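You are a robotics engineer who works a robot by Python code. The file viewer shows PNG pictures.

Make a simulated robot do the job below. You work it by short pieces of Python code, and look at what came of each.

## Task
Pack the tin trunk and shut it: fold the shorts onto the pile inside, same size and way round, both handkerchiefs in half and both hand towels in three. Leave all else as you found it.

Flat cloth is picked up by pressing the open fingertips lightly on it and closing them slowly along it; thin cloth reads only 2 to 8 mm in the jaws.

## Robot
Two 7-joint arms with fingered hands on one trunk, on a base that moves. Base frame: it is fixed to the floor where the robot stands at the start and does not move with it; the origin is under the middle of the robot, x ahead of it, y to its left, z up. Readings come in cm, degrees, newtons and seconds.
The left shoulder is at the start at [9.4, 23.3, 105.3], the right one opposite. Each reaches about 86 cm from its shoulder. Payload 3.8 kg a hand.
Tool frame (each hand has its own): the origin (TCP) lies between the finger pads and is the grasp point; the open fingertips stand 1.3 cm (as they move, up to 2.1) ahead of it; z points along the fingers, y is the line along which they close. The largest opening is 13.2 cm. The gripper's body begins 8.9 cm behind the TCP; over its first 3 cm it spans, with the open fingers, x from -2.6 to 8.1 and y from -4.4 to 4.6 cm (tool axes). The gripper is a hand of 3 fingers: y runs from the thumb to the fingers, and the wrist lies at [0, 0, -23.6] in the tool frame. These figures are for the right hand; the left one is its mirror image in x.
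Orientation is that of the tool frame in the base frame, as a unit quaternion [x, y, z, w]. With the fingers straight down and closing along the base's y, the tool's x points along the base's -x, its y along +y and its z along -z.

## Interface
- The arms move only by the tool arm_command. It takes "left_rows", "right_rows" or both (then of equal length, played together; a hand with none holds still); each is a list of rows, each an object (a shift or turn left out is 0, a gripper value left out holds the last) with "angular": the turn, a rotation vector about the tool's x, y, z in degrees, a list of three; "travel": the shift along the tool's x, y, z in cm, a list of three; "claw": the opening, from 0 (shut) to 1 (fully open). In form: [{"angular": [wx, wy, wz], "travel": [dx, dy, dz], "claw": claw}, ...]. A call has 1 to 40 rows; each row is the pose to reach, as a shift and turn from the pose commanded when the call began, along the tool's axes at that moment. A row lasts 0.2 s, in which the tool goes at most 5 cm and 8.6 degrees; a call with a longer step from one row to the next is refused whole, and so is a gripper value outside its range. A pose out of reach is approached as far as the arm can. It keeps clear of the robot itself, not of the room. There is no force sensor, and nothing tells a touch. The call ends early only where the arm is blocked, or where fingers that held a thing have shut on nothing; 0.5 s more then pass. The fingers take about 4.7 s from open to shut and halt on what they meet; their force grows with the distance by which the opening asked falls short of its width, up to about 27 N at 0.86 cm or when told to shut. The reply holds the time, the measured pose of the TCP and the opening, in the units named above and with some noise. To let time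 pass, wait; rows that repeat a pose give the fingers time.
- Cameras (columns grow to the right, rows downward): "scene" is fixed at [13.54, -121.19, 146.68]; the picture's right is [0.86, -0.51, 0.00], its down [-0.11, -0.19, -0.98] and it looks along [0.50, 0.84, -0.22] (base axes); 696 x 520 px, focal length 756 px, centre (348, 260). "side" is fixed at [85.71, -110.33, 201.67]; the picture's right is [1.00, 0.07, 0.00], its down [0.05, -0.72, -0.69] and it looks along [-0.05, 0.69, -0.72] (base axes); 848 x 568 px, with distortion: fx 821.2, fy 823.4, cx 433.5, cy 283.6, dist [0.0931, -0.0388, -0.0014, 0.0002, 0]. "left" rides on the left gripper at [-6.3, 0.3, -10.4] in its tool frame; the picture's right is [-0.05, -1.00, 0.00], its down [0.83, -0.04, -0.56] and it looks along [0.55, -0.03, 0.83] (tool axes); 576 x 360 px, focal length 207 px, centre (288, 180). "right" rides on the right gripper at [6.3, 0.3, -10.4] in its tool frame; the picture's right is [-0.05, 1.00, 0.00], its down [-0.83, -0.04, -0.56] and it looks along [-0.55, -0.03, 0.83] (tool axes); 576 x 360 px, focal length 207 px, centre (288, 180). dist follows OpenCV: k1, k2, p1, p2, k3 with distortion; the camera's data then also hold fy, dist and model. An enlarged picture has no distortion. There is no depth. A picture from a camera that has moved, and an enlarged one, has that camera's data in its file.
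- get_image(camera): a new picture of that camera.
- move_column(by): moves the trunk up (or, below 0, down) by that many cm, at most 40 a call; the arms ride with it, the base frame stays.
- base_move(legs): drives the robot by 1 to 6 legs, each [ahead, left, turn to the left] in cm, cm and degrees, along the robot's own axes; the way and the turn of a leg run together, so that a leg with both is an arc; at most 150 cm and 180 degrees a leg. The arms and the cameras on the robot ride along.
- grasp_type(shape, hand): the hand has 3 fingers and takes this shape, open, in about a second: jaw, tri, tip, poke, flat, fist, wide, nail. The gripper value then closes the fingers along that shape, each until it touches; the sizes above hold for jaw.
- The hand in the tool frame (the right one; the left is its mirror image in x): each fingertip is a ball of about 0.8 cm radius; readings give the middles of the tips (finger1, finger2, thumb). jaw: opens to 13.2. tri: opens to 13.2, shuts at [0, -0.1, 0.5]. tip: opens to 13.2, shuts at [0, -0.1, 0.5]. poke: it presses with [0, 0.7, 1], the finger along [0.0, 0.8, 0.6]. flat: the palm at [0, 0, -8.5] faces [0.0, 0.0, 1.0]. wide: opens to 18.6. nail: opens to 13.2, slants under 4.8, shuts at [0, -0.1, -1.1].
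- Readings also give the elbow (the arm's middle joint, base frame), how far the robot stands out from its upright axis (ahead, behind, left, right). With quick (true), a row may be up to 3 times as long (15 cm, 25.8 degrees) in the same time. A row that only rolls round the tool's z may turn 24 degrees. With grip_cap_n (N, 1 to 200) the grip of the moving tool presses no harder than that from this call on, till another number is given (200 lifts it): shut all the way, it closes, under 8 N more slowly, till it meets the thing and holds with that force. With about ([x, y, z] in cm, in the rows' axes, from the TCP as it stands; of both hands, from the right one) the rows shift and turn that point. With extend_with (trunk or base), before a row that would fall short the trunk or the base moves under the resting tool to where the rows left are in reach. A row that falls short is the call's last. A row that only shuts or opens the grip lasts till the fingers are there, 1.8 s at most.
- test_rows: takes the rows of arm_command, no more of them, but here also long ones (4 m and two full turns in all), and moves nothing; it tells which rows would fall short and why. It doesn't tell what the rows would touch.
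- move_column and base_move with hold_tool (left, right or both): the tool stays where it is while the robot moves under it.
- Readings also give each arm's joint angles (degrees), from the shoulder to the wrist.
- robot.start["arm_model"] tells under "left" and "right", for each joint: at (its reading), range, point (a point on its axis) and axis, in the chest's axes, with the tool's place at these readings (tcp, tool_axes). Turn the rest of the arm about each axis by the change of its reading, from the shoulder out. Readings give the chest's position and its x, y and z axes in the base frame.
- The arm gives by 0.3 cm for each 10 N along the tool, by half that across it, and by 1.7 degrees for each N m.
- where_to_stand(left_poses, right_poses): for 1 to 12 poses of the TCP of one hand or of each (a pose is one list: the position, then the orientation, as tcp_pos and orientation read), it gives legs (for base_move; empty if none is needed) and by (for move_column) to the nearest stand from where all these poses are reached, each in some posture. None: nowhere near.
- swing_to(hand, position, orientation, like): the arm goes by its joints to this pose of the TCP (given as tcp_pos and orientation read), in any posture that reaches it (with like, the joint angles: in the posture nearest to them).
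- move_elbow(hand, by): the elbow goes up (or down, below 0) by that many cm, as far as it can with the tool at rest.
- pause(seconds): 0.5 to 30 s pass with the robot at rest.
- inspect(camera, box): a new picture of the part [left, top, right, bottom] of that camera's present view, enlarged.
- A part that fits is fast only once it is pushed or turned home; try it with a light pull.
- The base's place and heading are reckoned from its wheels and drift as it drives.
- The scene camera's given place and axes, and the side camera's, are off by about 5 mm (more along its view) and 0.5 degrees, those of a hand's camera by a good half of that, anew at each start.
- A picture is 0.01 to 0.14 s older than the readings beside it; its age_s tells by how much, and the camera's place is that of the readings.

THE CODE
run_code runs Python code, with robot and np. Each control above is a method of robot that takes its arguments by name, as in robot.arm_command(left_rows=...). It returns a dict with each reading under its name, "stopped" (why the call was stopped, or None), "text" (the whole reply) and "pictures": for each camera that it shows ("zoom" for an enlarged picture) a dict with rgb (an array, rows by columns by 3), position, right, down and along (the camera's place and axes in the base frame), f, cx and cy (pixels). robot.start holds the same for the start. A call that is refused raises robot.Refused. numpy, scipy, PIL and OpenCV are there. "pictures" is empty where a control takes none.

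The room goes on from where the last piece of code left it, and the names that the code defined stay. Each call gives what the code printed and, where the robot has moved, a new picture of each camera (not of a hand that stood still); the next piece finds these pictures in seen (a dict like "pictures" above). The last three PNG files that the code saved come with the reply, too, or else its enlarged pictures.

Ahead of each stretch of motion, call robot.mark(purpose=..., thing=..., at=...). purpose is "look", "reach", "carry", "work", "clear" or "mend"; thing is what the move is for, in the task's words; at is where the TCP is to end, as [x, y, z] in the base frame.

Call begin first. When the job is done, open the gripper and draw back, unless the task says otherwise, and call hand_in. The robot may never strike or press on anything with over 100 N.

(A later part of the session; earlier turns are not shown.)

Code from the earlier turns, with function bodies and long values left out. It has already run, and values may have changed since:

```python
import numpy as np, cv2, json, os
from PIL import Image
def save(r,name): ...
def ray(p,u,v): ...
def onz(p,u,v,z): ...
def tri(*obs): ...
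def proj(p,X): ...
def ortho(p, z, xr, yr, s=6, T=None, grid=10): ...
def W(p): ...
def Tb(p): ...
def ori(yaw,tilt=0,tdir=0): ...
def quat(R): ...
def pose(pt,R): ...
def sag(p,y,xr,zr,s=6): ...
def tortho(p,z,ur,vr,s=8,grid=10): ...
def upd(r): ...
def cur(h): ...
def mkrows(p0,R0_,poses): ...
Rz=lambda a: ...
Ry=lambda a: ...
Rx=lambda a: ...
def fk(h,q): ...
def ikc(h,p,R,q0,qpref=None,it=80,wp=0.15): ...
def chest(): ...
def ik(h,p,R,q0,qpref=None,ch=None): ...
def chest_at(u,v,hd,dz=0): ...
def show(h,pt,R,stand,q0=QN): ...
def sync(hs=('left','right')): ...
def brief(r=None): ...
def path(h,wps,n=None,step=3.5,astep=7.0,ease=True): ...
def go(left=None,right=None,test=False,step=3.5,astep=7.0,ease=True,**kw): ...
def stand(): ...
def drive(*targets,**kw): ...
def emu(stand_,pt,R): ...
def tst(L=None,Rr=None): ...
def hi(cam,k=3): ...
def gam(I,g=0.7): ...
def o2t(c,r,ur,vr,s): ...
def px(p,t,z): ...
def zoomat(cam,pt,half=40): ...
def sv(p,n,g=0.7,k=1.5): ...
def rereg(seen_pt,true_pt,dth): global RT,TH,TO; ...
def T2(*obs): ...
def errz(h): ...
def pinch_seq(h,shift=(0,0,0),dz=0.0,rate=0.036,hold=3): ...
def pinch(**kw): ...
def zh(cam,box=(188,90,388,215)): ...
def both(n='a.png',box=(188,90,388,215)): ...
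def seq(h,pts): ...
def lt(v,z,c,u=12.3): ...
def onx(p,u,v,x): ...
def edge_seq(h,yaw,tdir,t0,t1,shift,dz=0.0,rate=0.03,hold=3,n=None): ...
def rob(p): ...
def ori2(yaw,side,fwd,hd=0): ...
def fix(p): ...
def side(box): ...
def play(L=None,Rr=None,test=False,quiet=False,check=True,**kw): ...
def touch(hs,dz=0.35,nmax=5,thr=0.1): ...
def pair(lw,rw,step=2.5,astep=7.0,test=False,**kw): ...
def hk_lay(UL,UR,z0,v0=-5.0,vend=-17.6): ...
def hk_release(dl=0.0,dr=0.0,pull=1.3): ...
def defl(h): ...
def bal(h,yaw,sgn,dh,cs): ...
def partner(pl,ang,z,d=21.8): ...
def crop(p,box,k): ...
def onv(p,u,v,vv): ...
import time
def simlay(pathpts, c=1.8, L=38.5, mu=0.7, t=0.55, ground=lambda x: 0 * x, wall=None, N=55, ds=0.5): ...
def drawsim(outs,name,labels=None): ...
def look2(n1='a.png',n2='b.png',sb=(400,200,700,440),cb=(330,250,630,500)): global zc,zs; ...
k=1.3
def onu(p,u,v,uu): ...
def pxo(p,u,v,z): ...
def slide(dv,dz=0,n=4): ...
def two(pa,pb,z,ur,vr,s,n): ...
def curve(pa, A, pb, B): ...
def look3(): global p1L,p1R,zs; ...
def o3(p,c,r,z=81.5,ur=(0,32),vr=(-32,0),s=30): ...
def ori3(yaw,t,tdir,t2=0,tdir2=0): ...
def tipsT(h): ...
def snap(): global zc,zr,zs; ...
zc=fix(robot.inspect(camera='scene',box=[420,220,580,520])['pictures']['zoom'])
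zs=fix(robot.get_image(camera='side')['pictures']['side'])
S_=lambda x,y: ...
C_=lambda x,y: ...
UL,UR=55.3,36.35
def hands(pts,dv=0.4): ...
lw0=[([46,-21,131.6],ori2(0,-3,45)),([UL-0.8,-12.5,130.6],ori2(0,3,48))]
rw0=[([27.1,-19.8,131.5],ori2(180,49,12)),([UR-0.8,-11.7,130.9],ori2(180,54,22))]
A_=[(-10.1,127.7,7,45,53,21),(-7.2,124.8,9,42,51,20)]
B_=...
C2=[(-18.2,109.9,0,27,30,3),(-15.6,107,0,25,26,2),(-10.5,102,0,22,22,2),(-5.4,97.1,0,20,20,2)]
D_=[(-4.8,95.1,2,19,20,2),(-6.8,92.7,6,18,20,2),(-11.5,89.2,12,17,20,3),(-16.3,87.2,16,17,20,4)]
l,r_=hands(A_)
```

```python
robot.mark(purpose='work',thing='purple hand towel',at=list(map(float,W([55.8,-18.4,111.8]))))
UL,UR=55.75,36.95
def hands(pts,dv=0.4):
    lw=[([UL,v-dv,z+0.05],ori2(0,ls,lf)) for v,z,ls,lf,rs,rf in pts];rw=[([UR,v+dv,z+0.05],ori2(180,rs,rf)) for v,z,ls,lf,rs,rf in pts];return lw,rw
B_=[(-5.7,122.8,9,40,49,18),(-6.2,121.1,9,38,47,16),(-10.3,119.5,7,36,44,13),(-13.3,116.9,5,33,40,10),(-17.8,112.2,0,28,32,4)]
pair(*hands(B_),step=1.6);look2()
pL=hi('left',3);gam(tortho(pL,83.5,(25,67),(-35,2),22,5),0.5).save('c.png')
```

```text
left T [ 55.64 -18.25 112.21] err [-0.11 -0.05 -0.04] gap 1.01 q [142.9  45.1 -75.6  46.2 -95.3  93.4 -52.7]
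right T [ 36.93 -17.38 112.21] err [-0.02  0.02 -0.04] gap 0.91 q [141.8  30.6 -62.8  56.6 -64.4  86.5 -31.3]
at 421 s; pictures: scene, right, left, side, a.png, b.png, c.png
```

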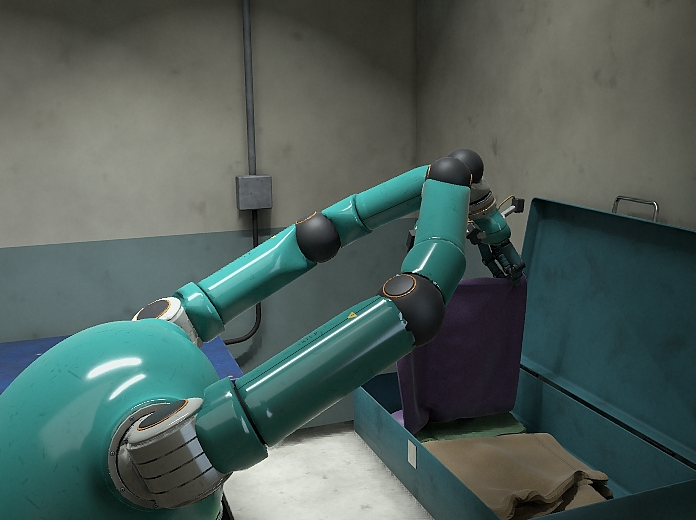

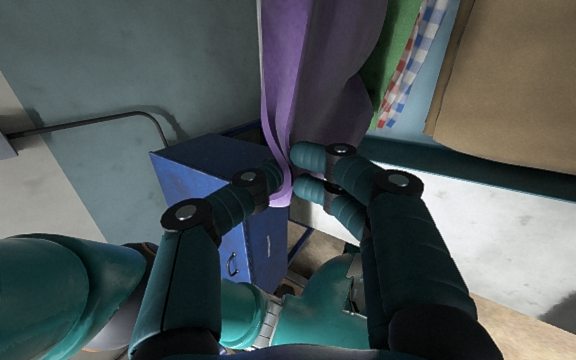

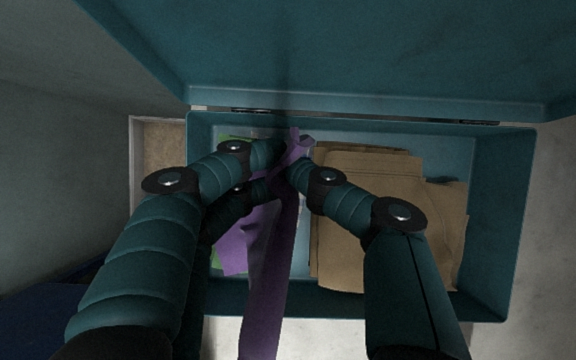

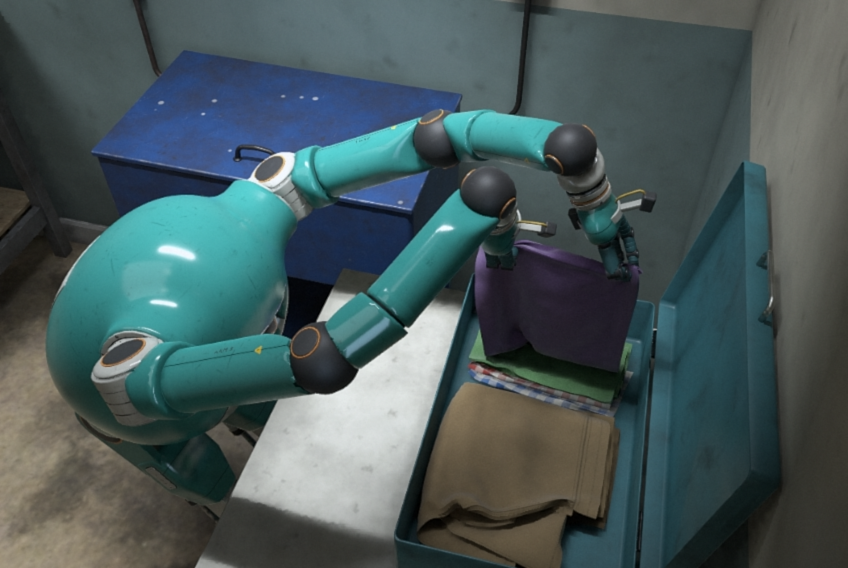

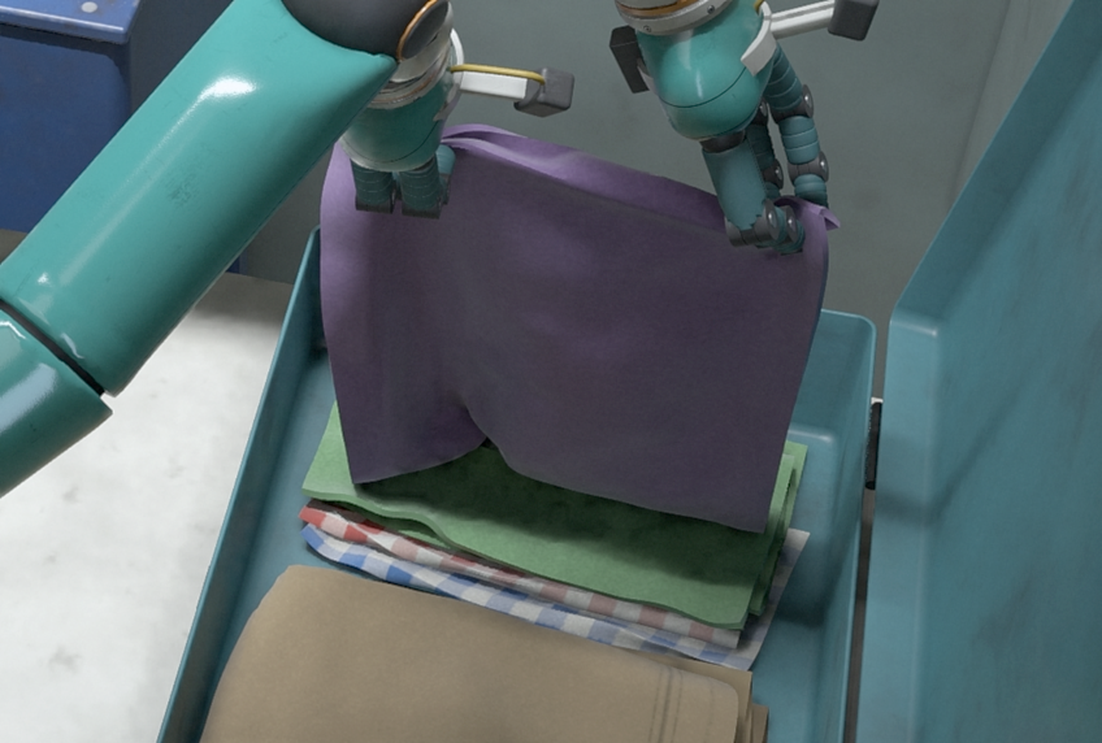

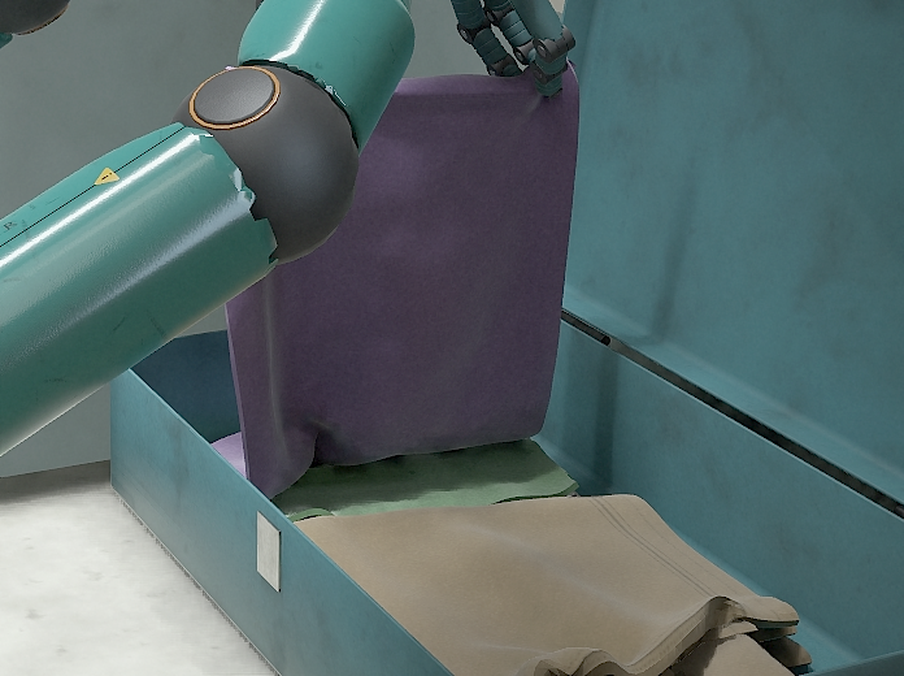

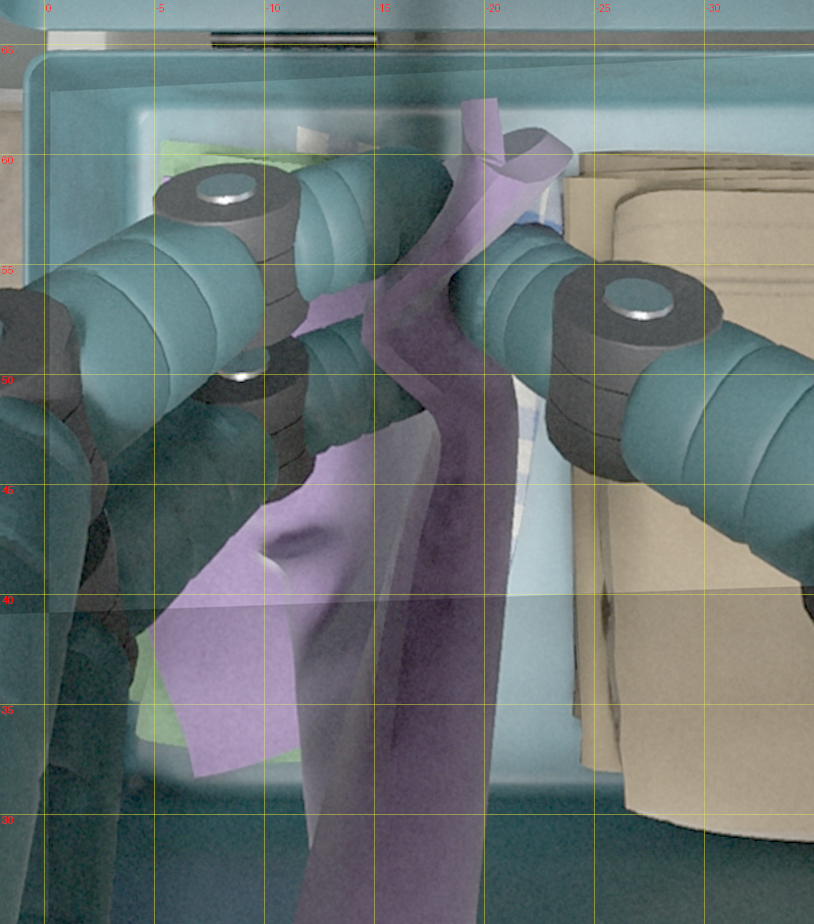

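```python
robot.mark(purpose='work',thing='purple hand towel',at=list(map(float,W([55.8,-24.2,112.6]))))
pair(*hands([(-23.8,112.6,0,28,28,2)]),step=1.5);look2()
pL=hi('left',3);gam(tortho(pL,83.5,(25,67),(-35,2),22,5),0.5).save('c.png')
```

```text
left T [ 55.69 -24.18 112.63] err [-0.06  0.02 -0.02] gap 1.01 q [145.7  33.  -76.3  31.6 -96.   93.1 -54.9]
right T [ 36.96 -23.38 112.6 ] err [ 0.01  0.02 -0.05] gap 0.94 q [142.7  36.6 -65.2  58.  -61.3  92.5 -33.5]
at 424 s; pictures: scene, right, left, side, a.png, b.png, c.png
```

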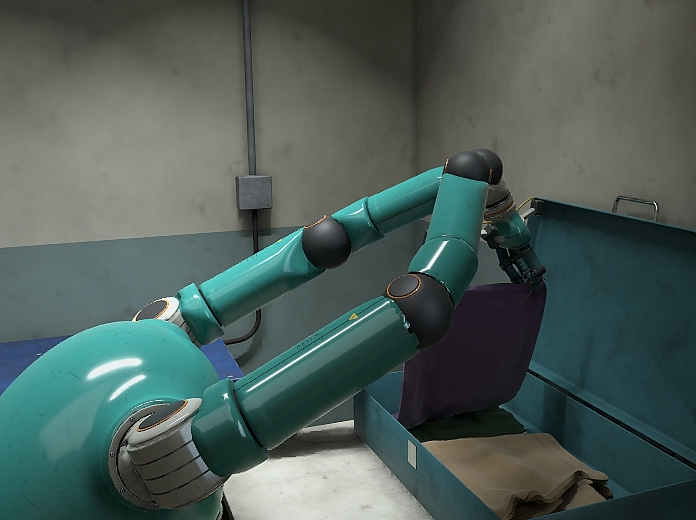

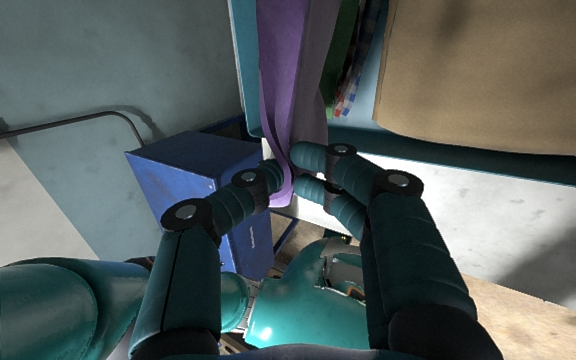

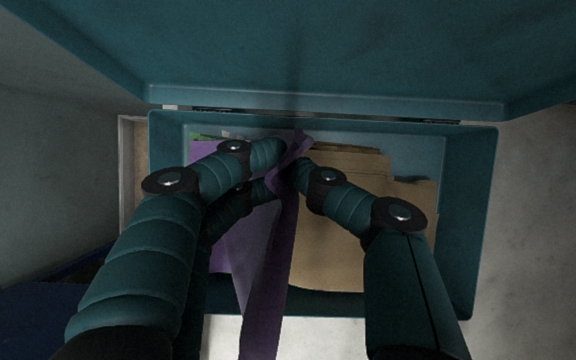

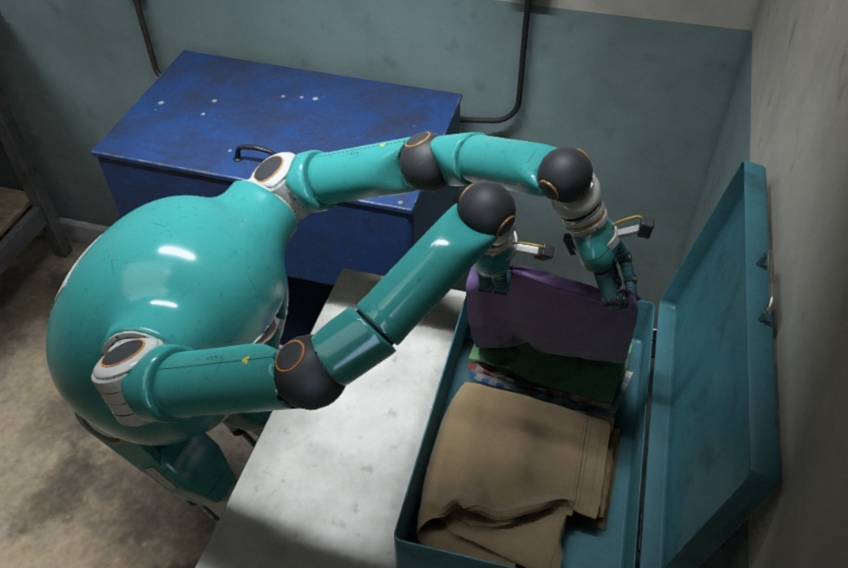

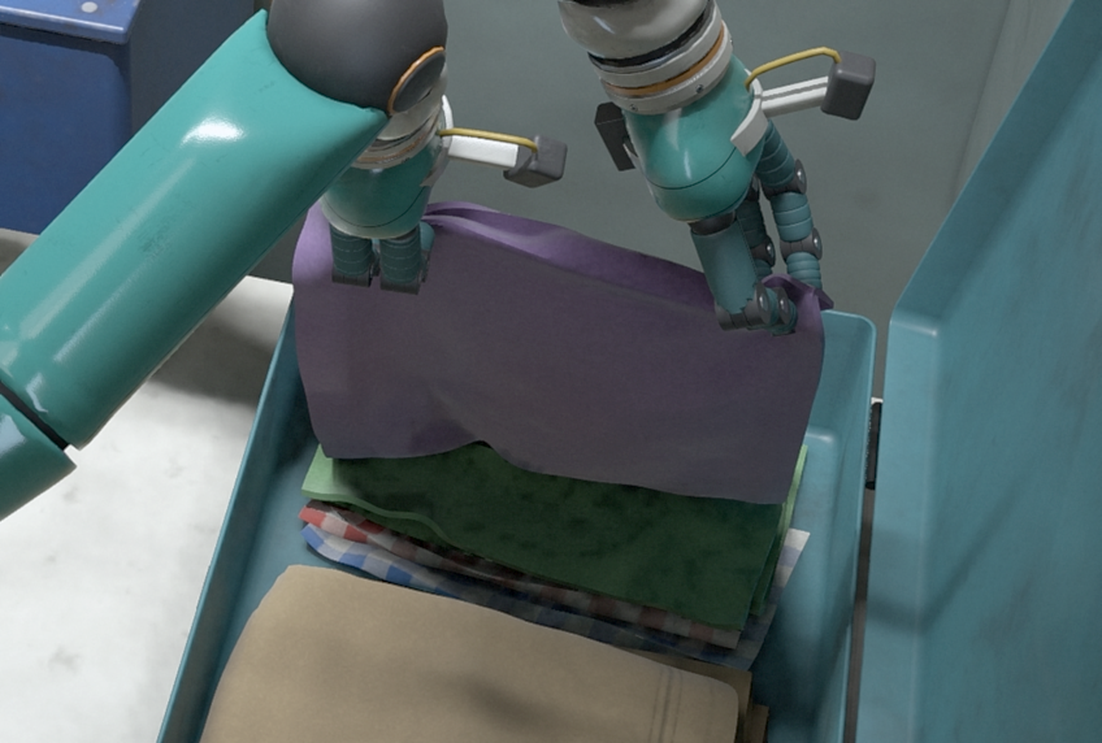

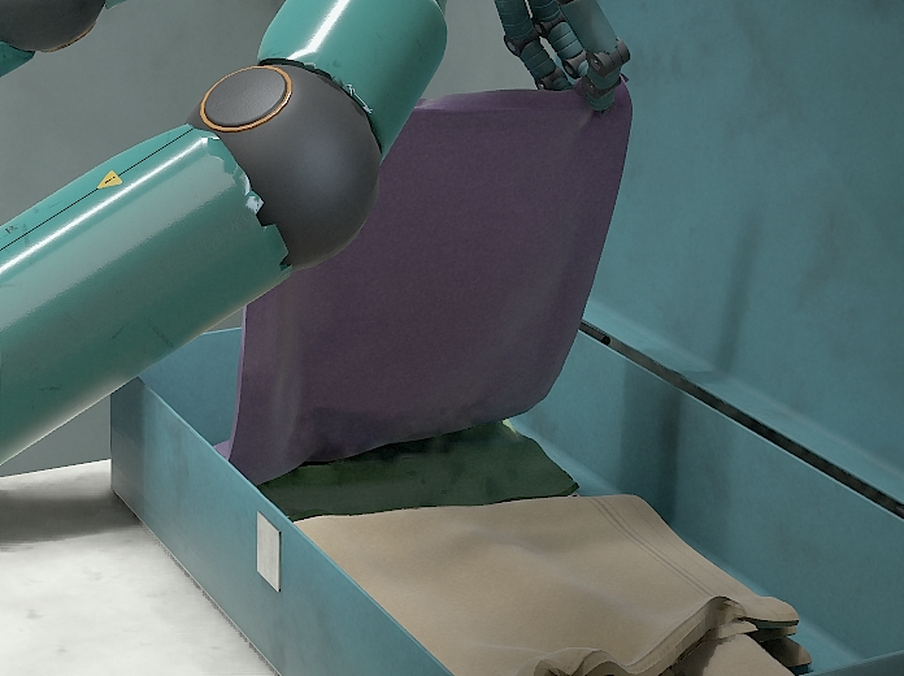

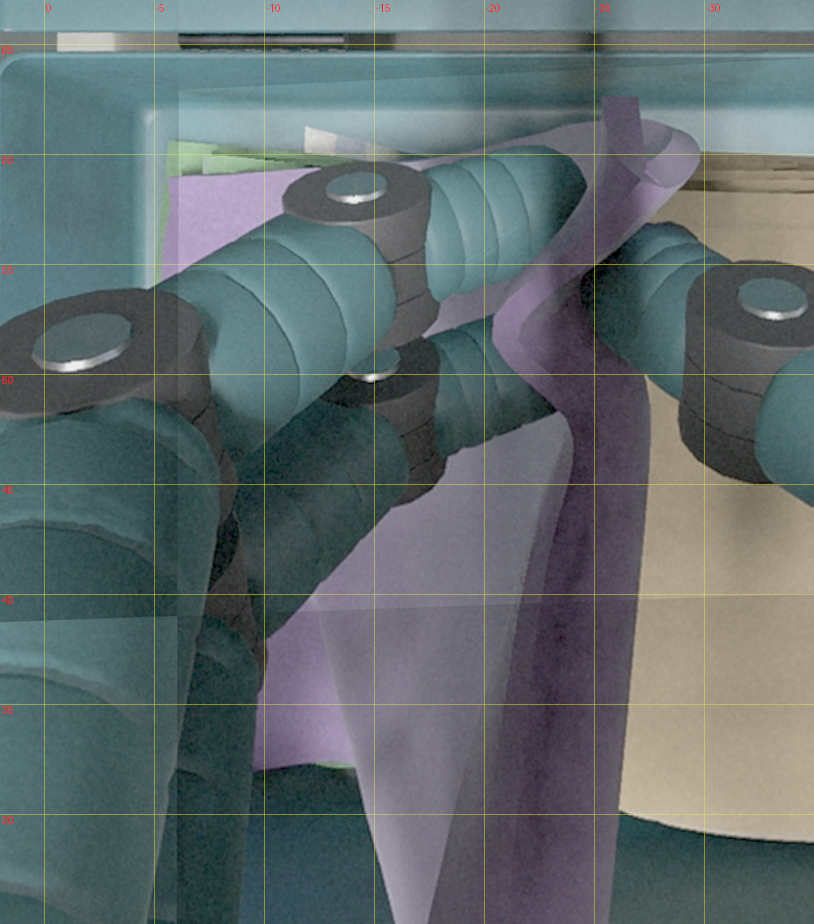

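```python
pair(*hands([(-26.3,113.3,-2,33,28,2)]),step=1.2);look2()
pL=hi('left',3);gam(tortho(pL,83.5,(25,67),(-35,2),22,5),0.5).save('c.png')
```

```text
left T [ 55.7  -26.75 113.32] err [-0.05 -0.05 -0.03] gap 1.01 q [145.3  35.3 -75.9  40.7 -97.5  88.8 -48.4]
right T [ 36.99 -25.89 113.24] err [ 0.04  0.01 -0.11] gap 0.94 q [142.3  39.7 -64.5  59.5 -60.8  94.1 -34.4]
at 429 s; pictures: scene, right, left, side, a.png, b.png, c.png
```

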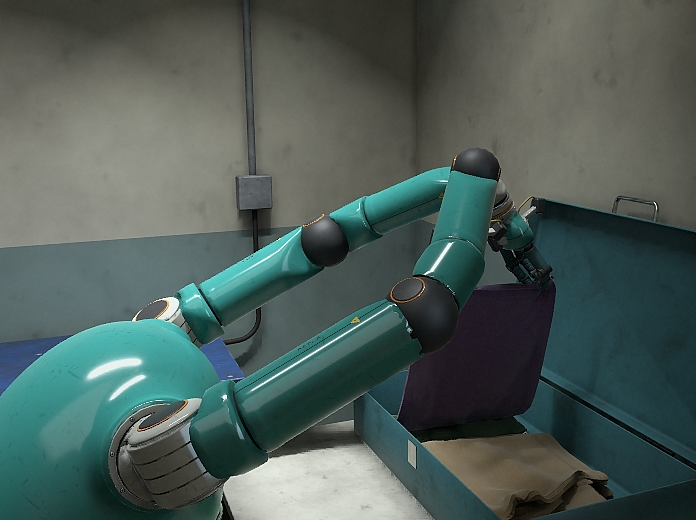

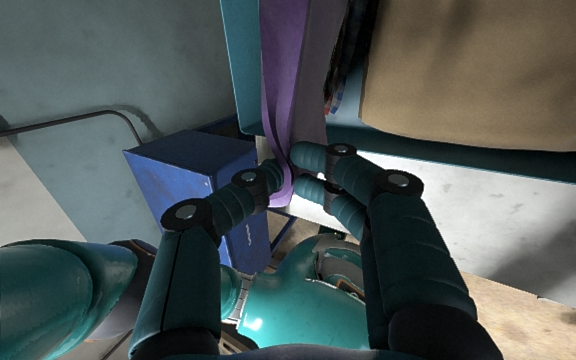

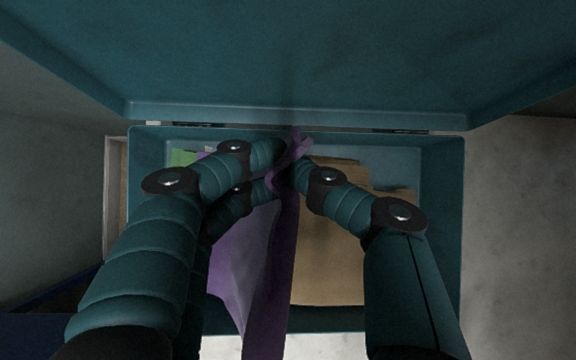

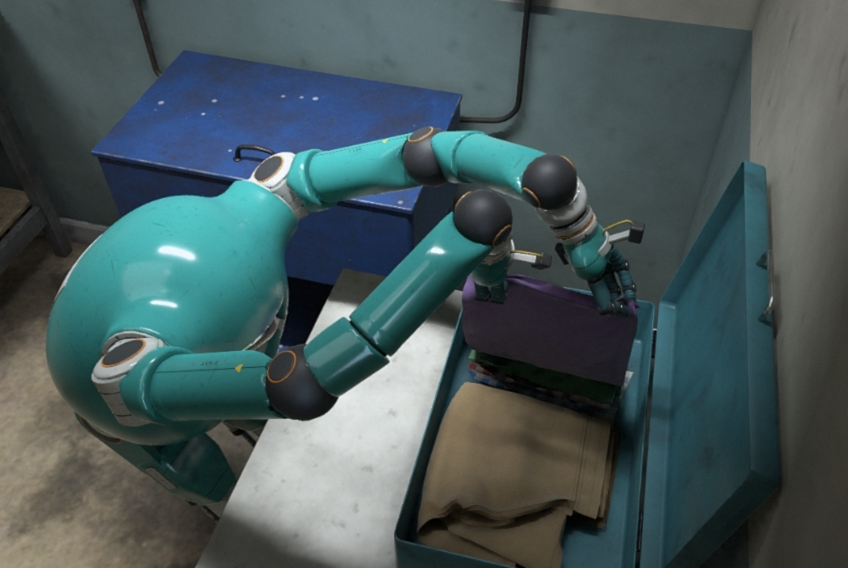

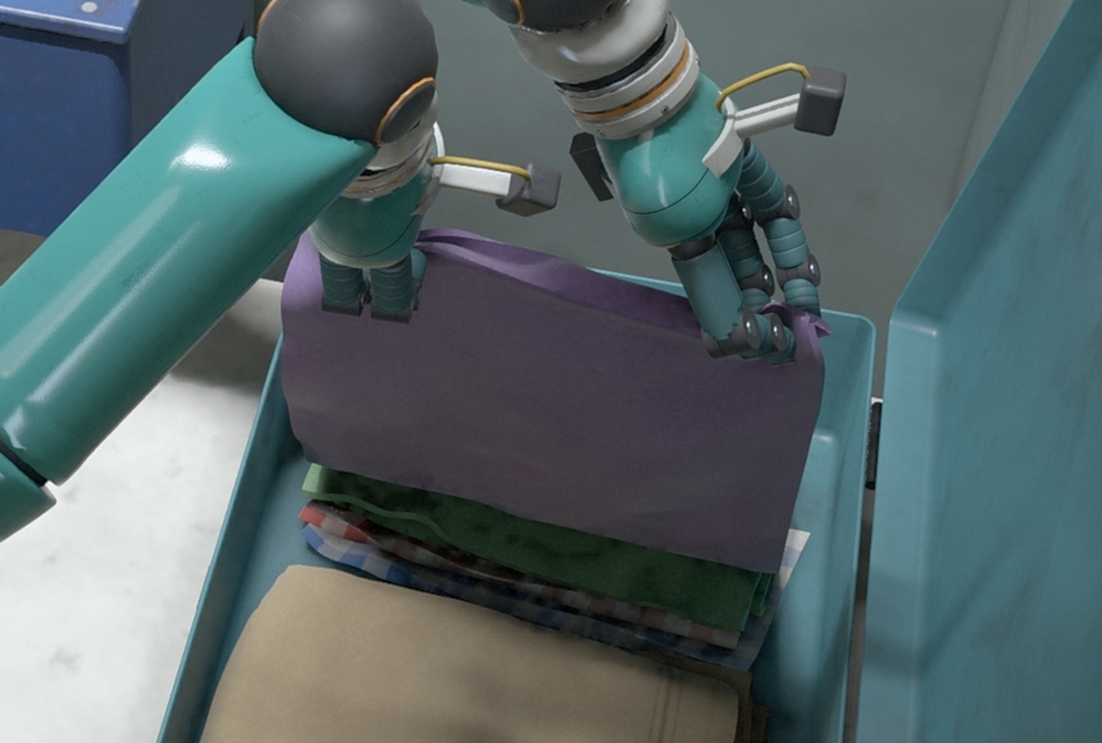

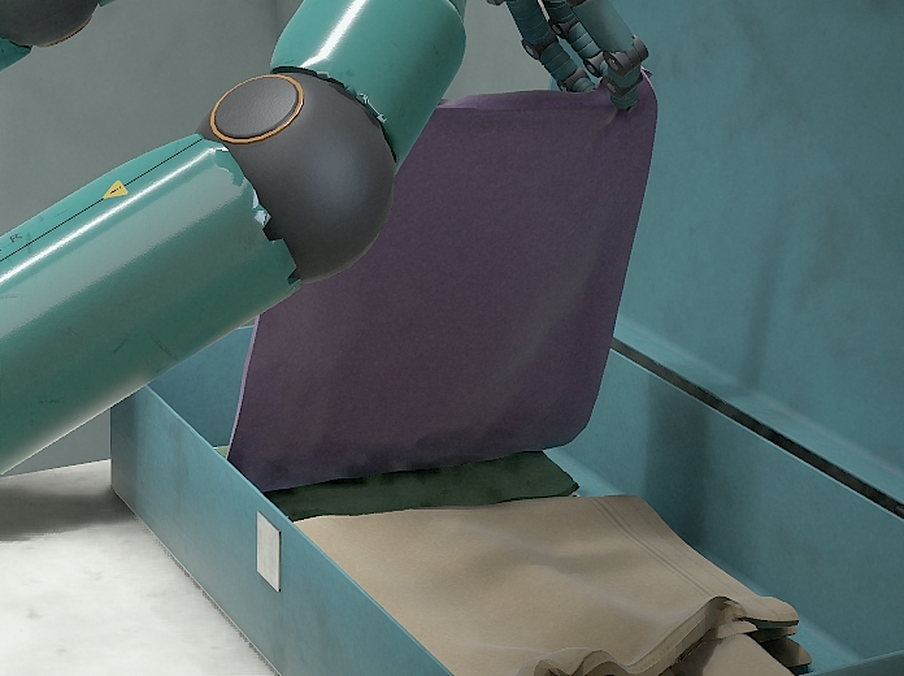

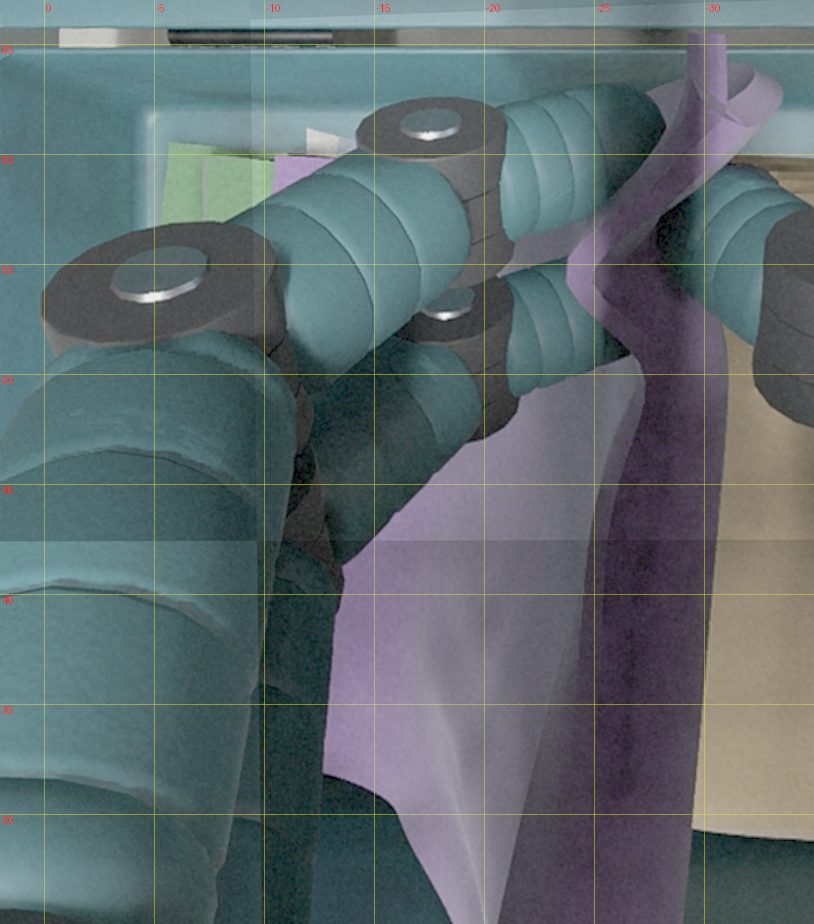

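```python
robot.mark(purpose='mend',thing='purple hand towel',at=list(map(float,W([55.8,-7.3,123]))))
pts=[(-21,116.5,2,35,39,3),(-14.5,120.6,6,38,50,4),(-9.5,122.9,9,40,56,5),(-7.0,123,10,40,58,5)]
pair(*hands(pts),step=1.8);time.sleep(1.5);look2()
```

```text
left T [ 55.6   -7.41 123.02] err [-0.15 -0.01 -0.03] gap 1.01 q [ 152.1   53.5  -80.1   47.8 -104.1   94.7  -58.9]
right T [ 37.07  -6.65 123.04] err [ 0.12 -0.05 -0.01] gap 0.94 q [146.2  19.7 -54.2  38.5 -57.7  72.5 -37.3]
at 434 s; pictures: scene, right, left, side, a.png, b.png
```

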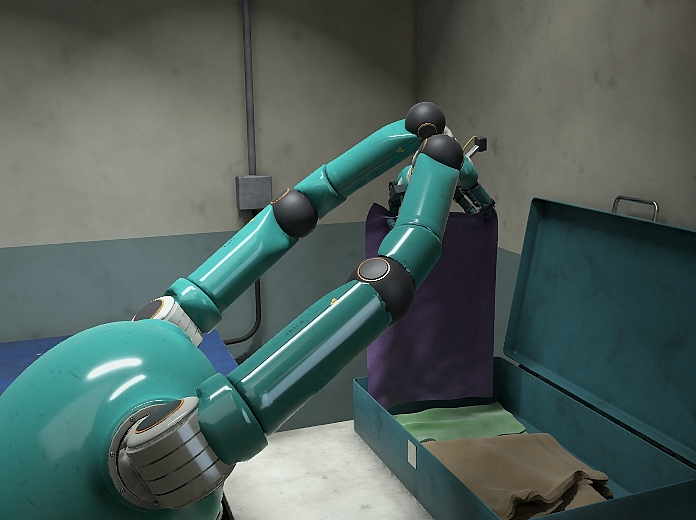

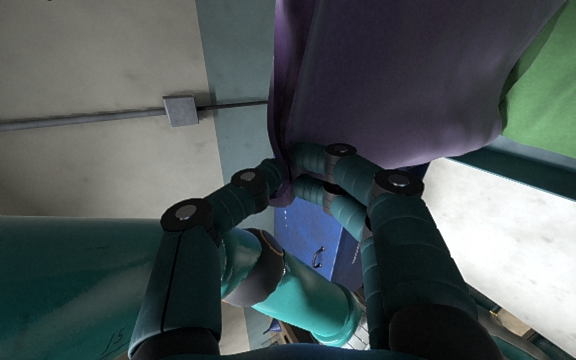

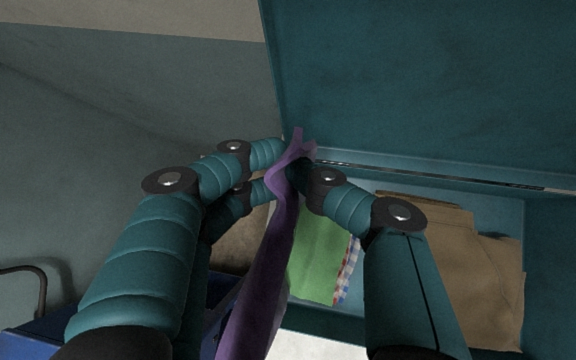

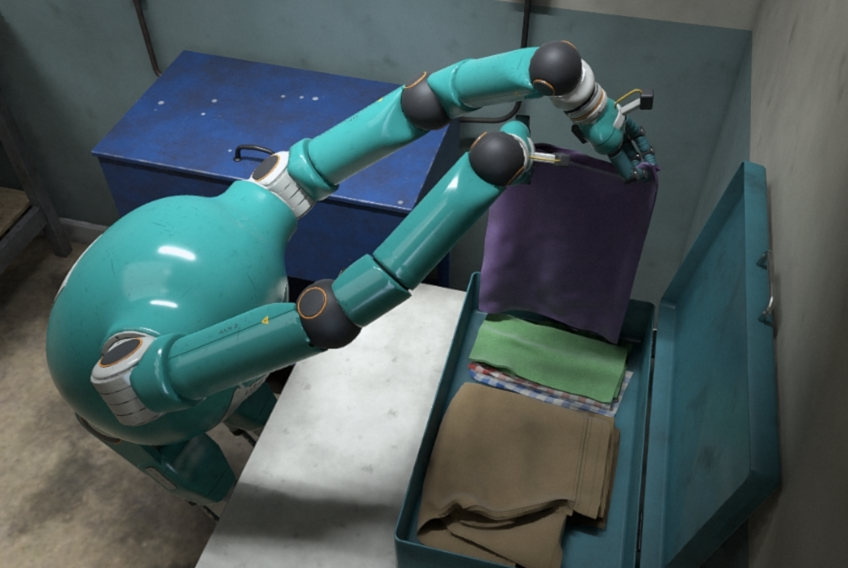

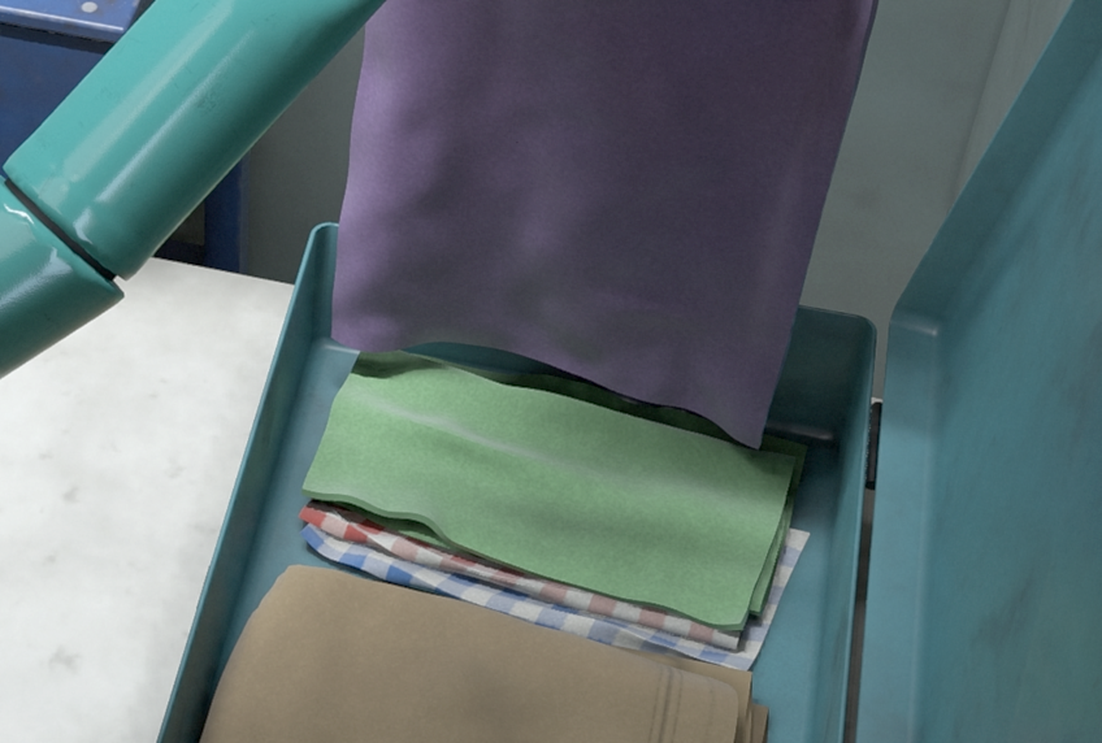

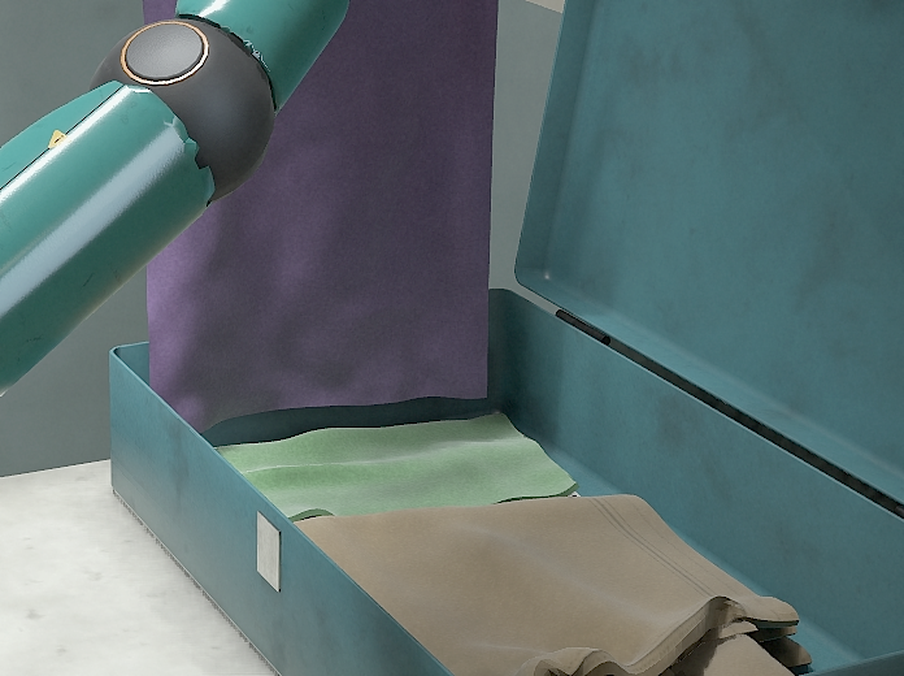

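```python
T2((zs,760/k,447/k),(zc,487/k,397/k))
curve(zs,np.array([(333,338),(370,352),(430,343),(500,348),(600,385),(690,410)])/k,zc,np.array([(150,420),(175,430),(203,431),(230,420),(270,409),(320,405),(380,403),(440,396),(487,397)])/k)
```

```text
[ 56.94 -10.53  85.51] [0.22, 0.22]
[30.8 -9.3 86.7] 0.01
[33.  -8.9 85.6] 0.01
[36.2 -5.5 83.7] 0.01
[40.5 -5.5 84.5] 0.02
[47.  -7.3 84.9] 0.03
[52.5 -7.7 84.7] 0.03
at 434 s; pictures: none, as the robot has not moved
```

```python
robot.mark(purpose='work',thing='purple hand towel',at=list(map(float,W([56.5,-19,112]))))
UL,UR=56.45,37.65
B_=[(-6.2,121.7,10,41,59,6),(-10.7,120.3,8,39,52,5),(-14.6,117.6,5,36,44,4),(-19.0,112.3,0,31,33,3)]
pair(*hands(B_),step=1.5);look2()
pL=hi('left',3);gam(tortho(pL,83.5,(25,67),(-35,2),22,5),0.5).save('c.png')
```

```text
left T [ 56.4  -19.48 112.34] err [-0.05 -0.08 -0.01] gap 1.01 q [142.9  44.5 -76.   47.9 -97.4  90.7 -50.4]
right T [ 37.72 -18.65 112.27] err [ 0.07 -0.05 -0.08] gap 0.94 q [141.5  31.6 -63.1  55.  -62.7  87.1 -33.2]
at 438 s; pictures: scene, right, left, side, a.png, b.png, c.png
```

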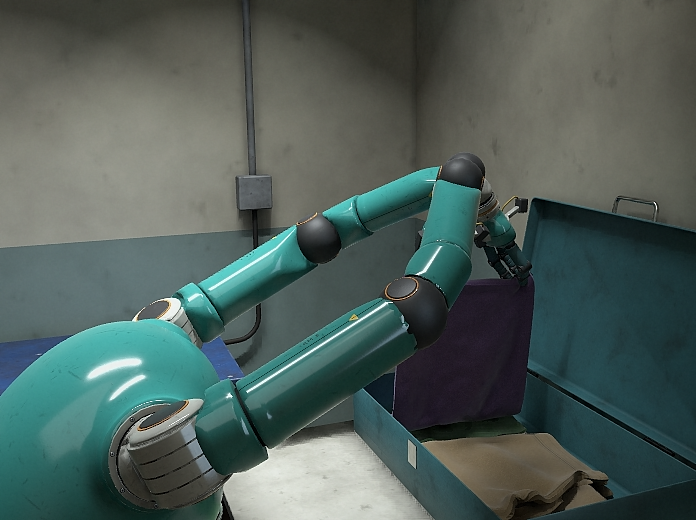

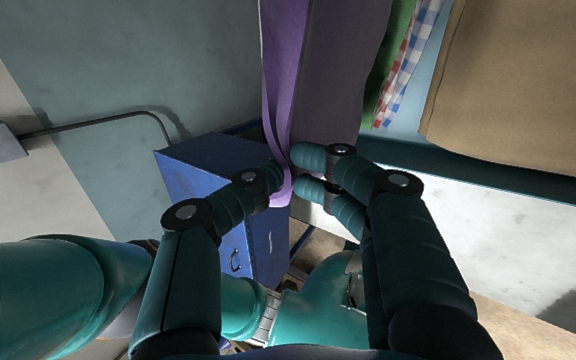

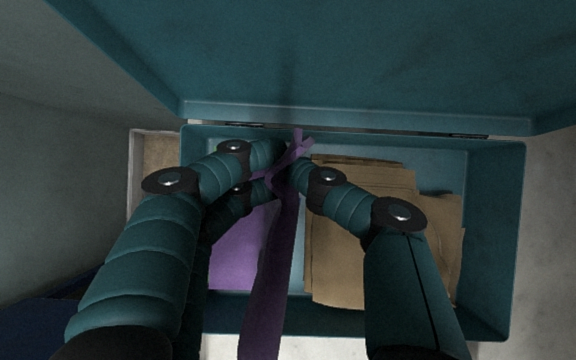

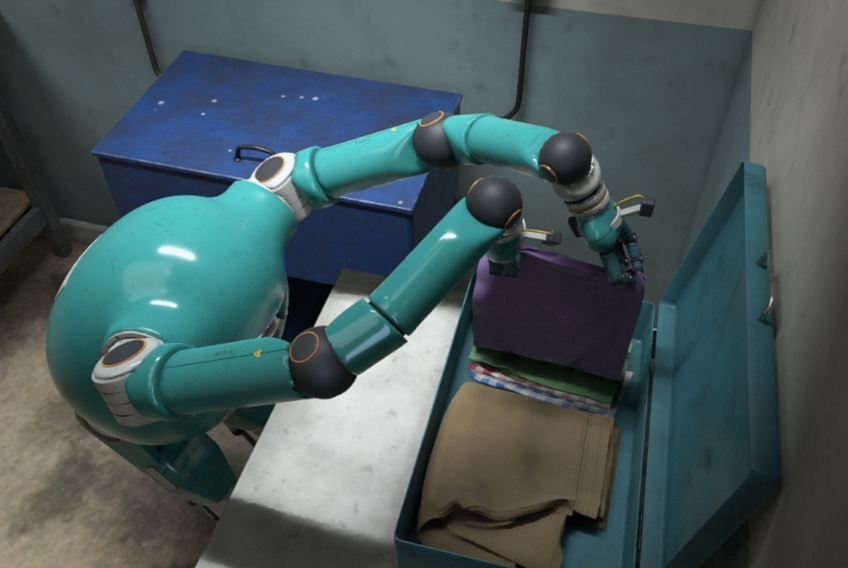

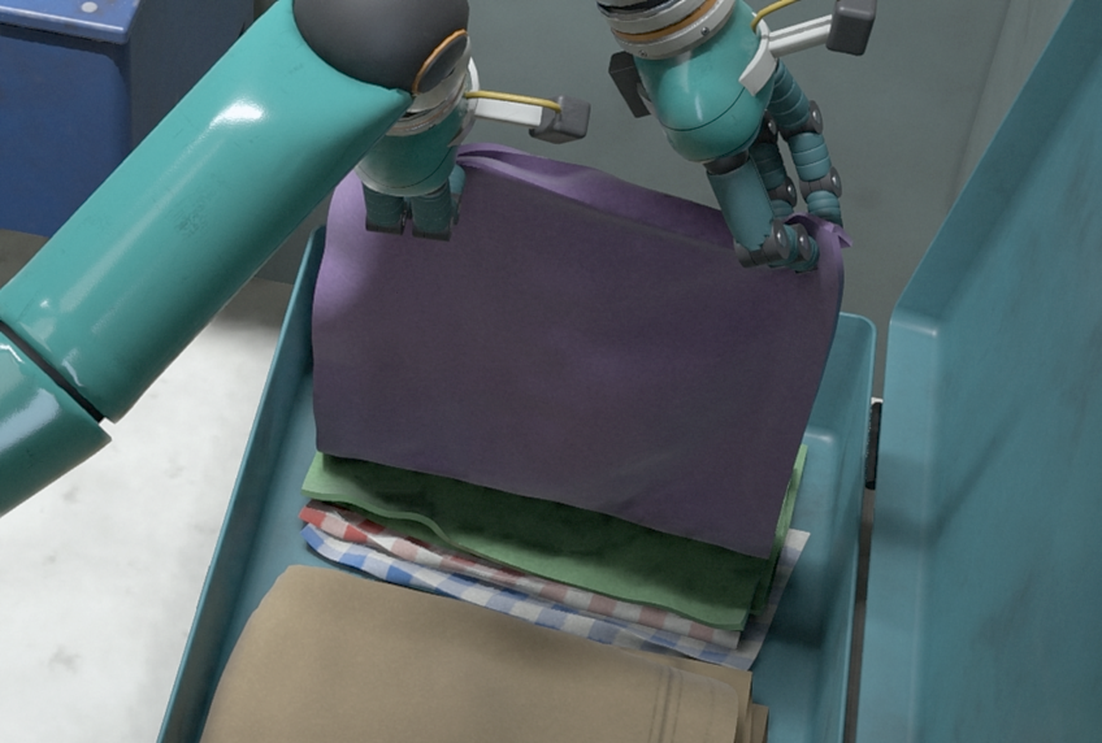

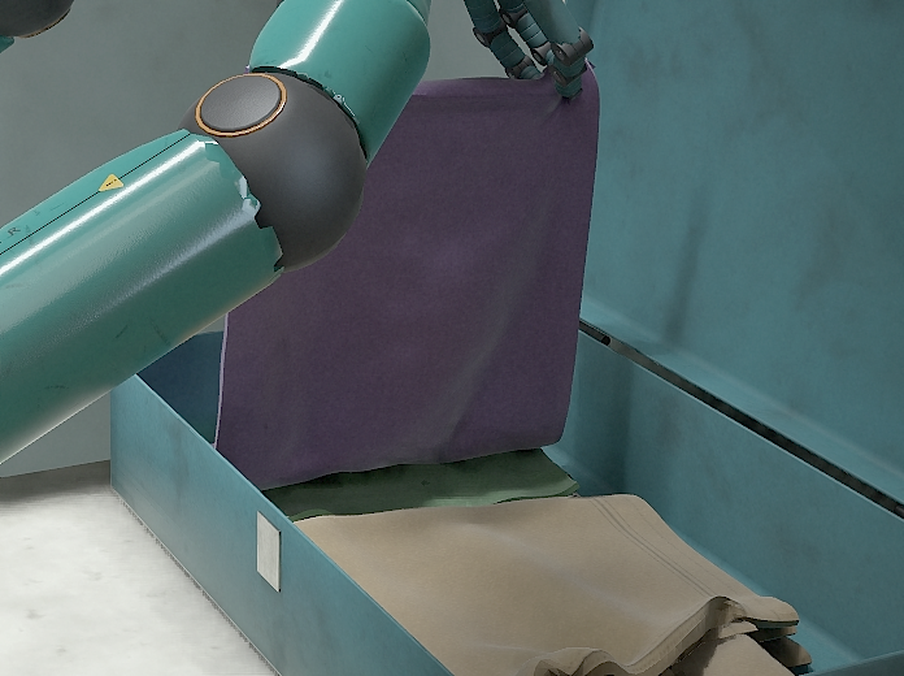

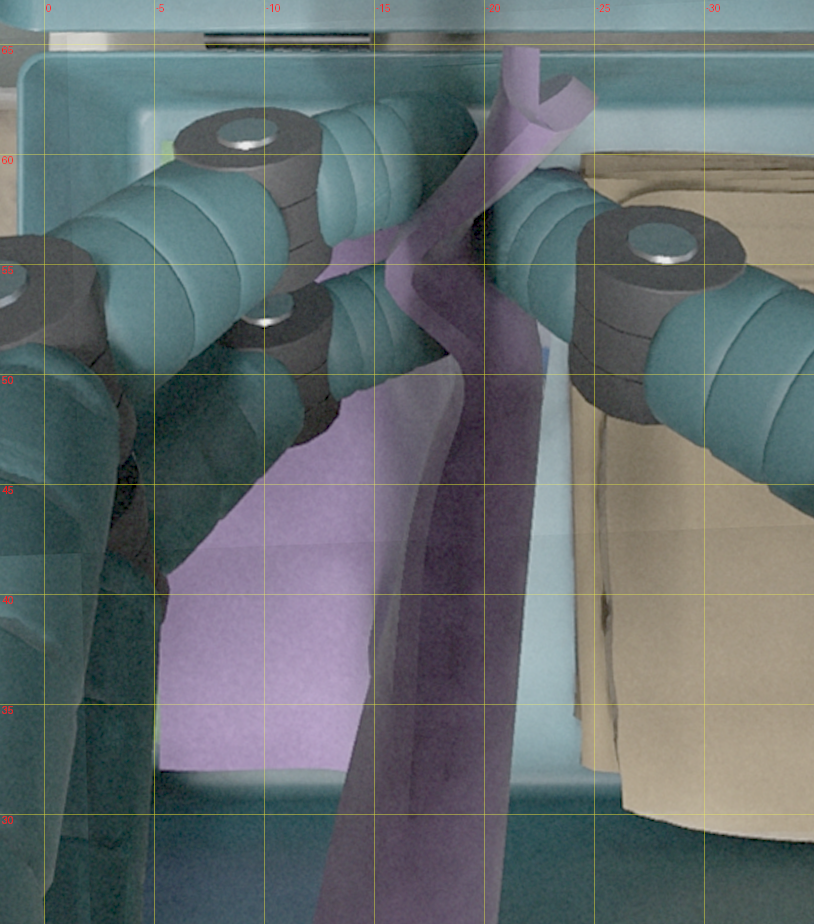

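```python
robot.mark(purpose='work',thing='purple hand towel',at=list(map(float,W([56.4,-5.9,97.2]))))
C2=[(-18.0,109.9,0,30,31,3),(-15.3,106.9,0,27,27,2),(-10.4,102,0,23,23,2),(-5.5,97.2,0,20,20,2)]
pair(*hands(C2,dv=0.5),step=1.6);look2()
pL=hi('left',3);pR=hi('right',3)
gam(Image.fromarray(np.vstack([np.array(tortho(pL,84.7,(44,64),(-28,-2),30,2)),np.array(tortho(pR,84.5,(28,44),(-28,-2),30,2))])),0.5).save('c.png')
```

```text
left T [56.4  -6.07 97.25] err [-0.05 -0.07  0.  ] gap 1.01 q [126.3  62.2 -77.1  62.  -91.2  85.3 -56.1]
right T [37.7  -5.07 97.24] err [ 0.05 -0.07 -0.01] gap 0.91 q [143.1  -5.4 -71.9  14.3 -69.6  86.5 -43.3]
at 442 s; pictures: scene, right, left, side, a.png, b.png, c.png
```

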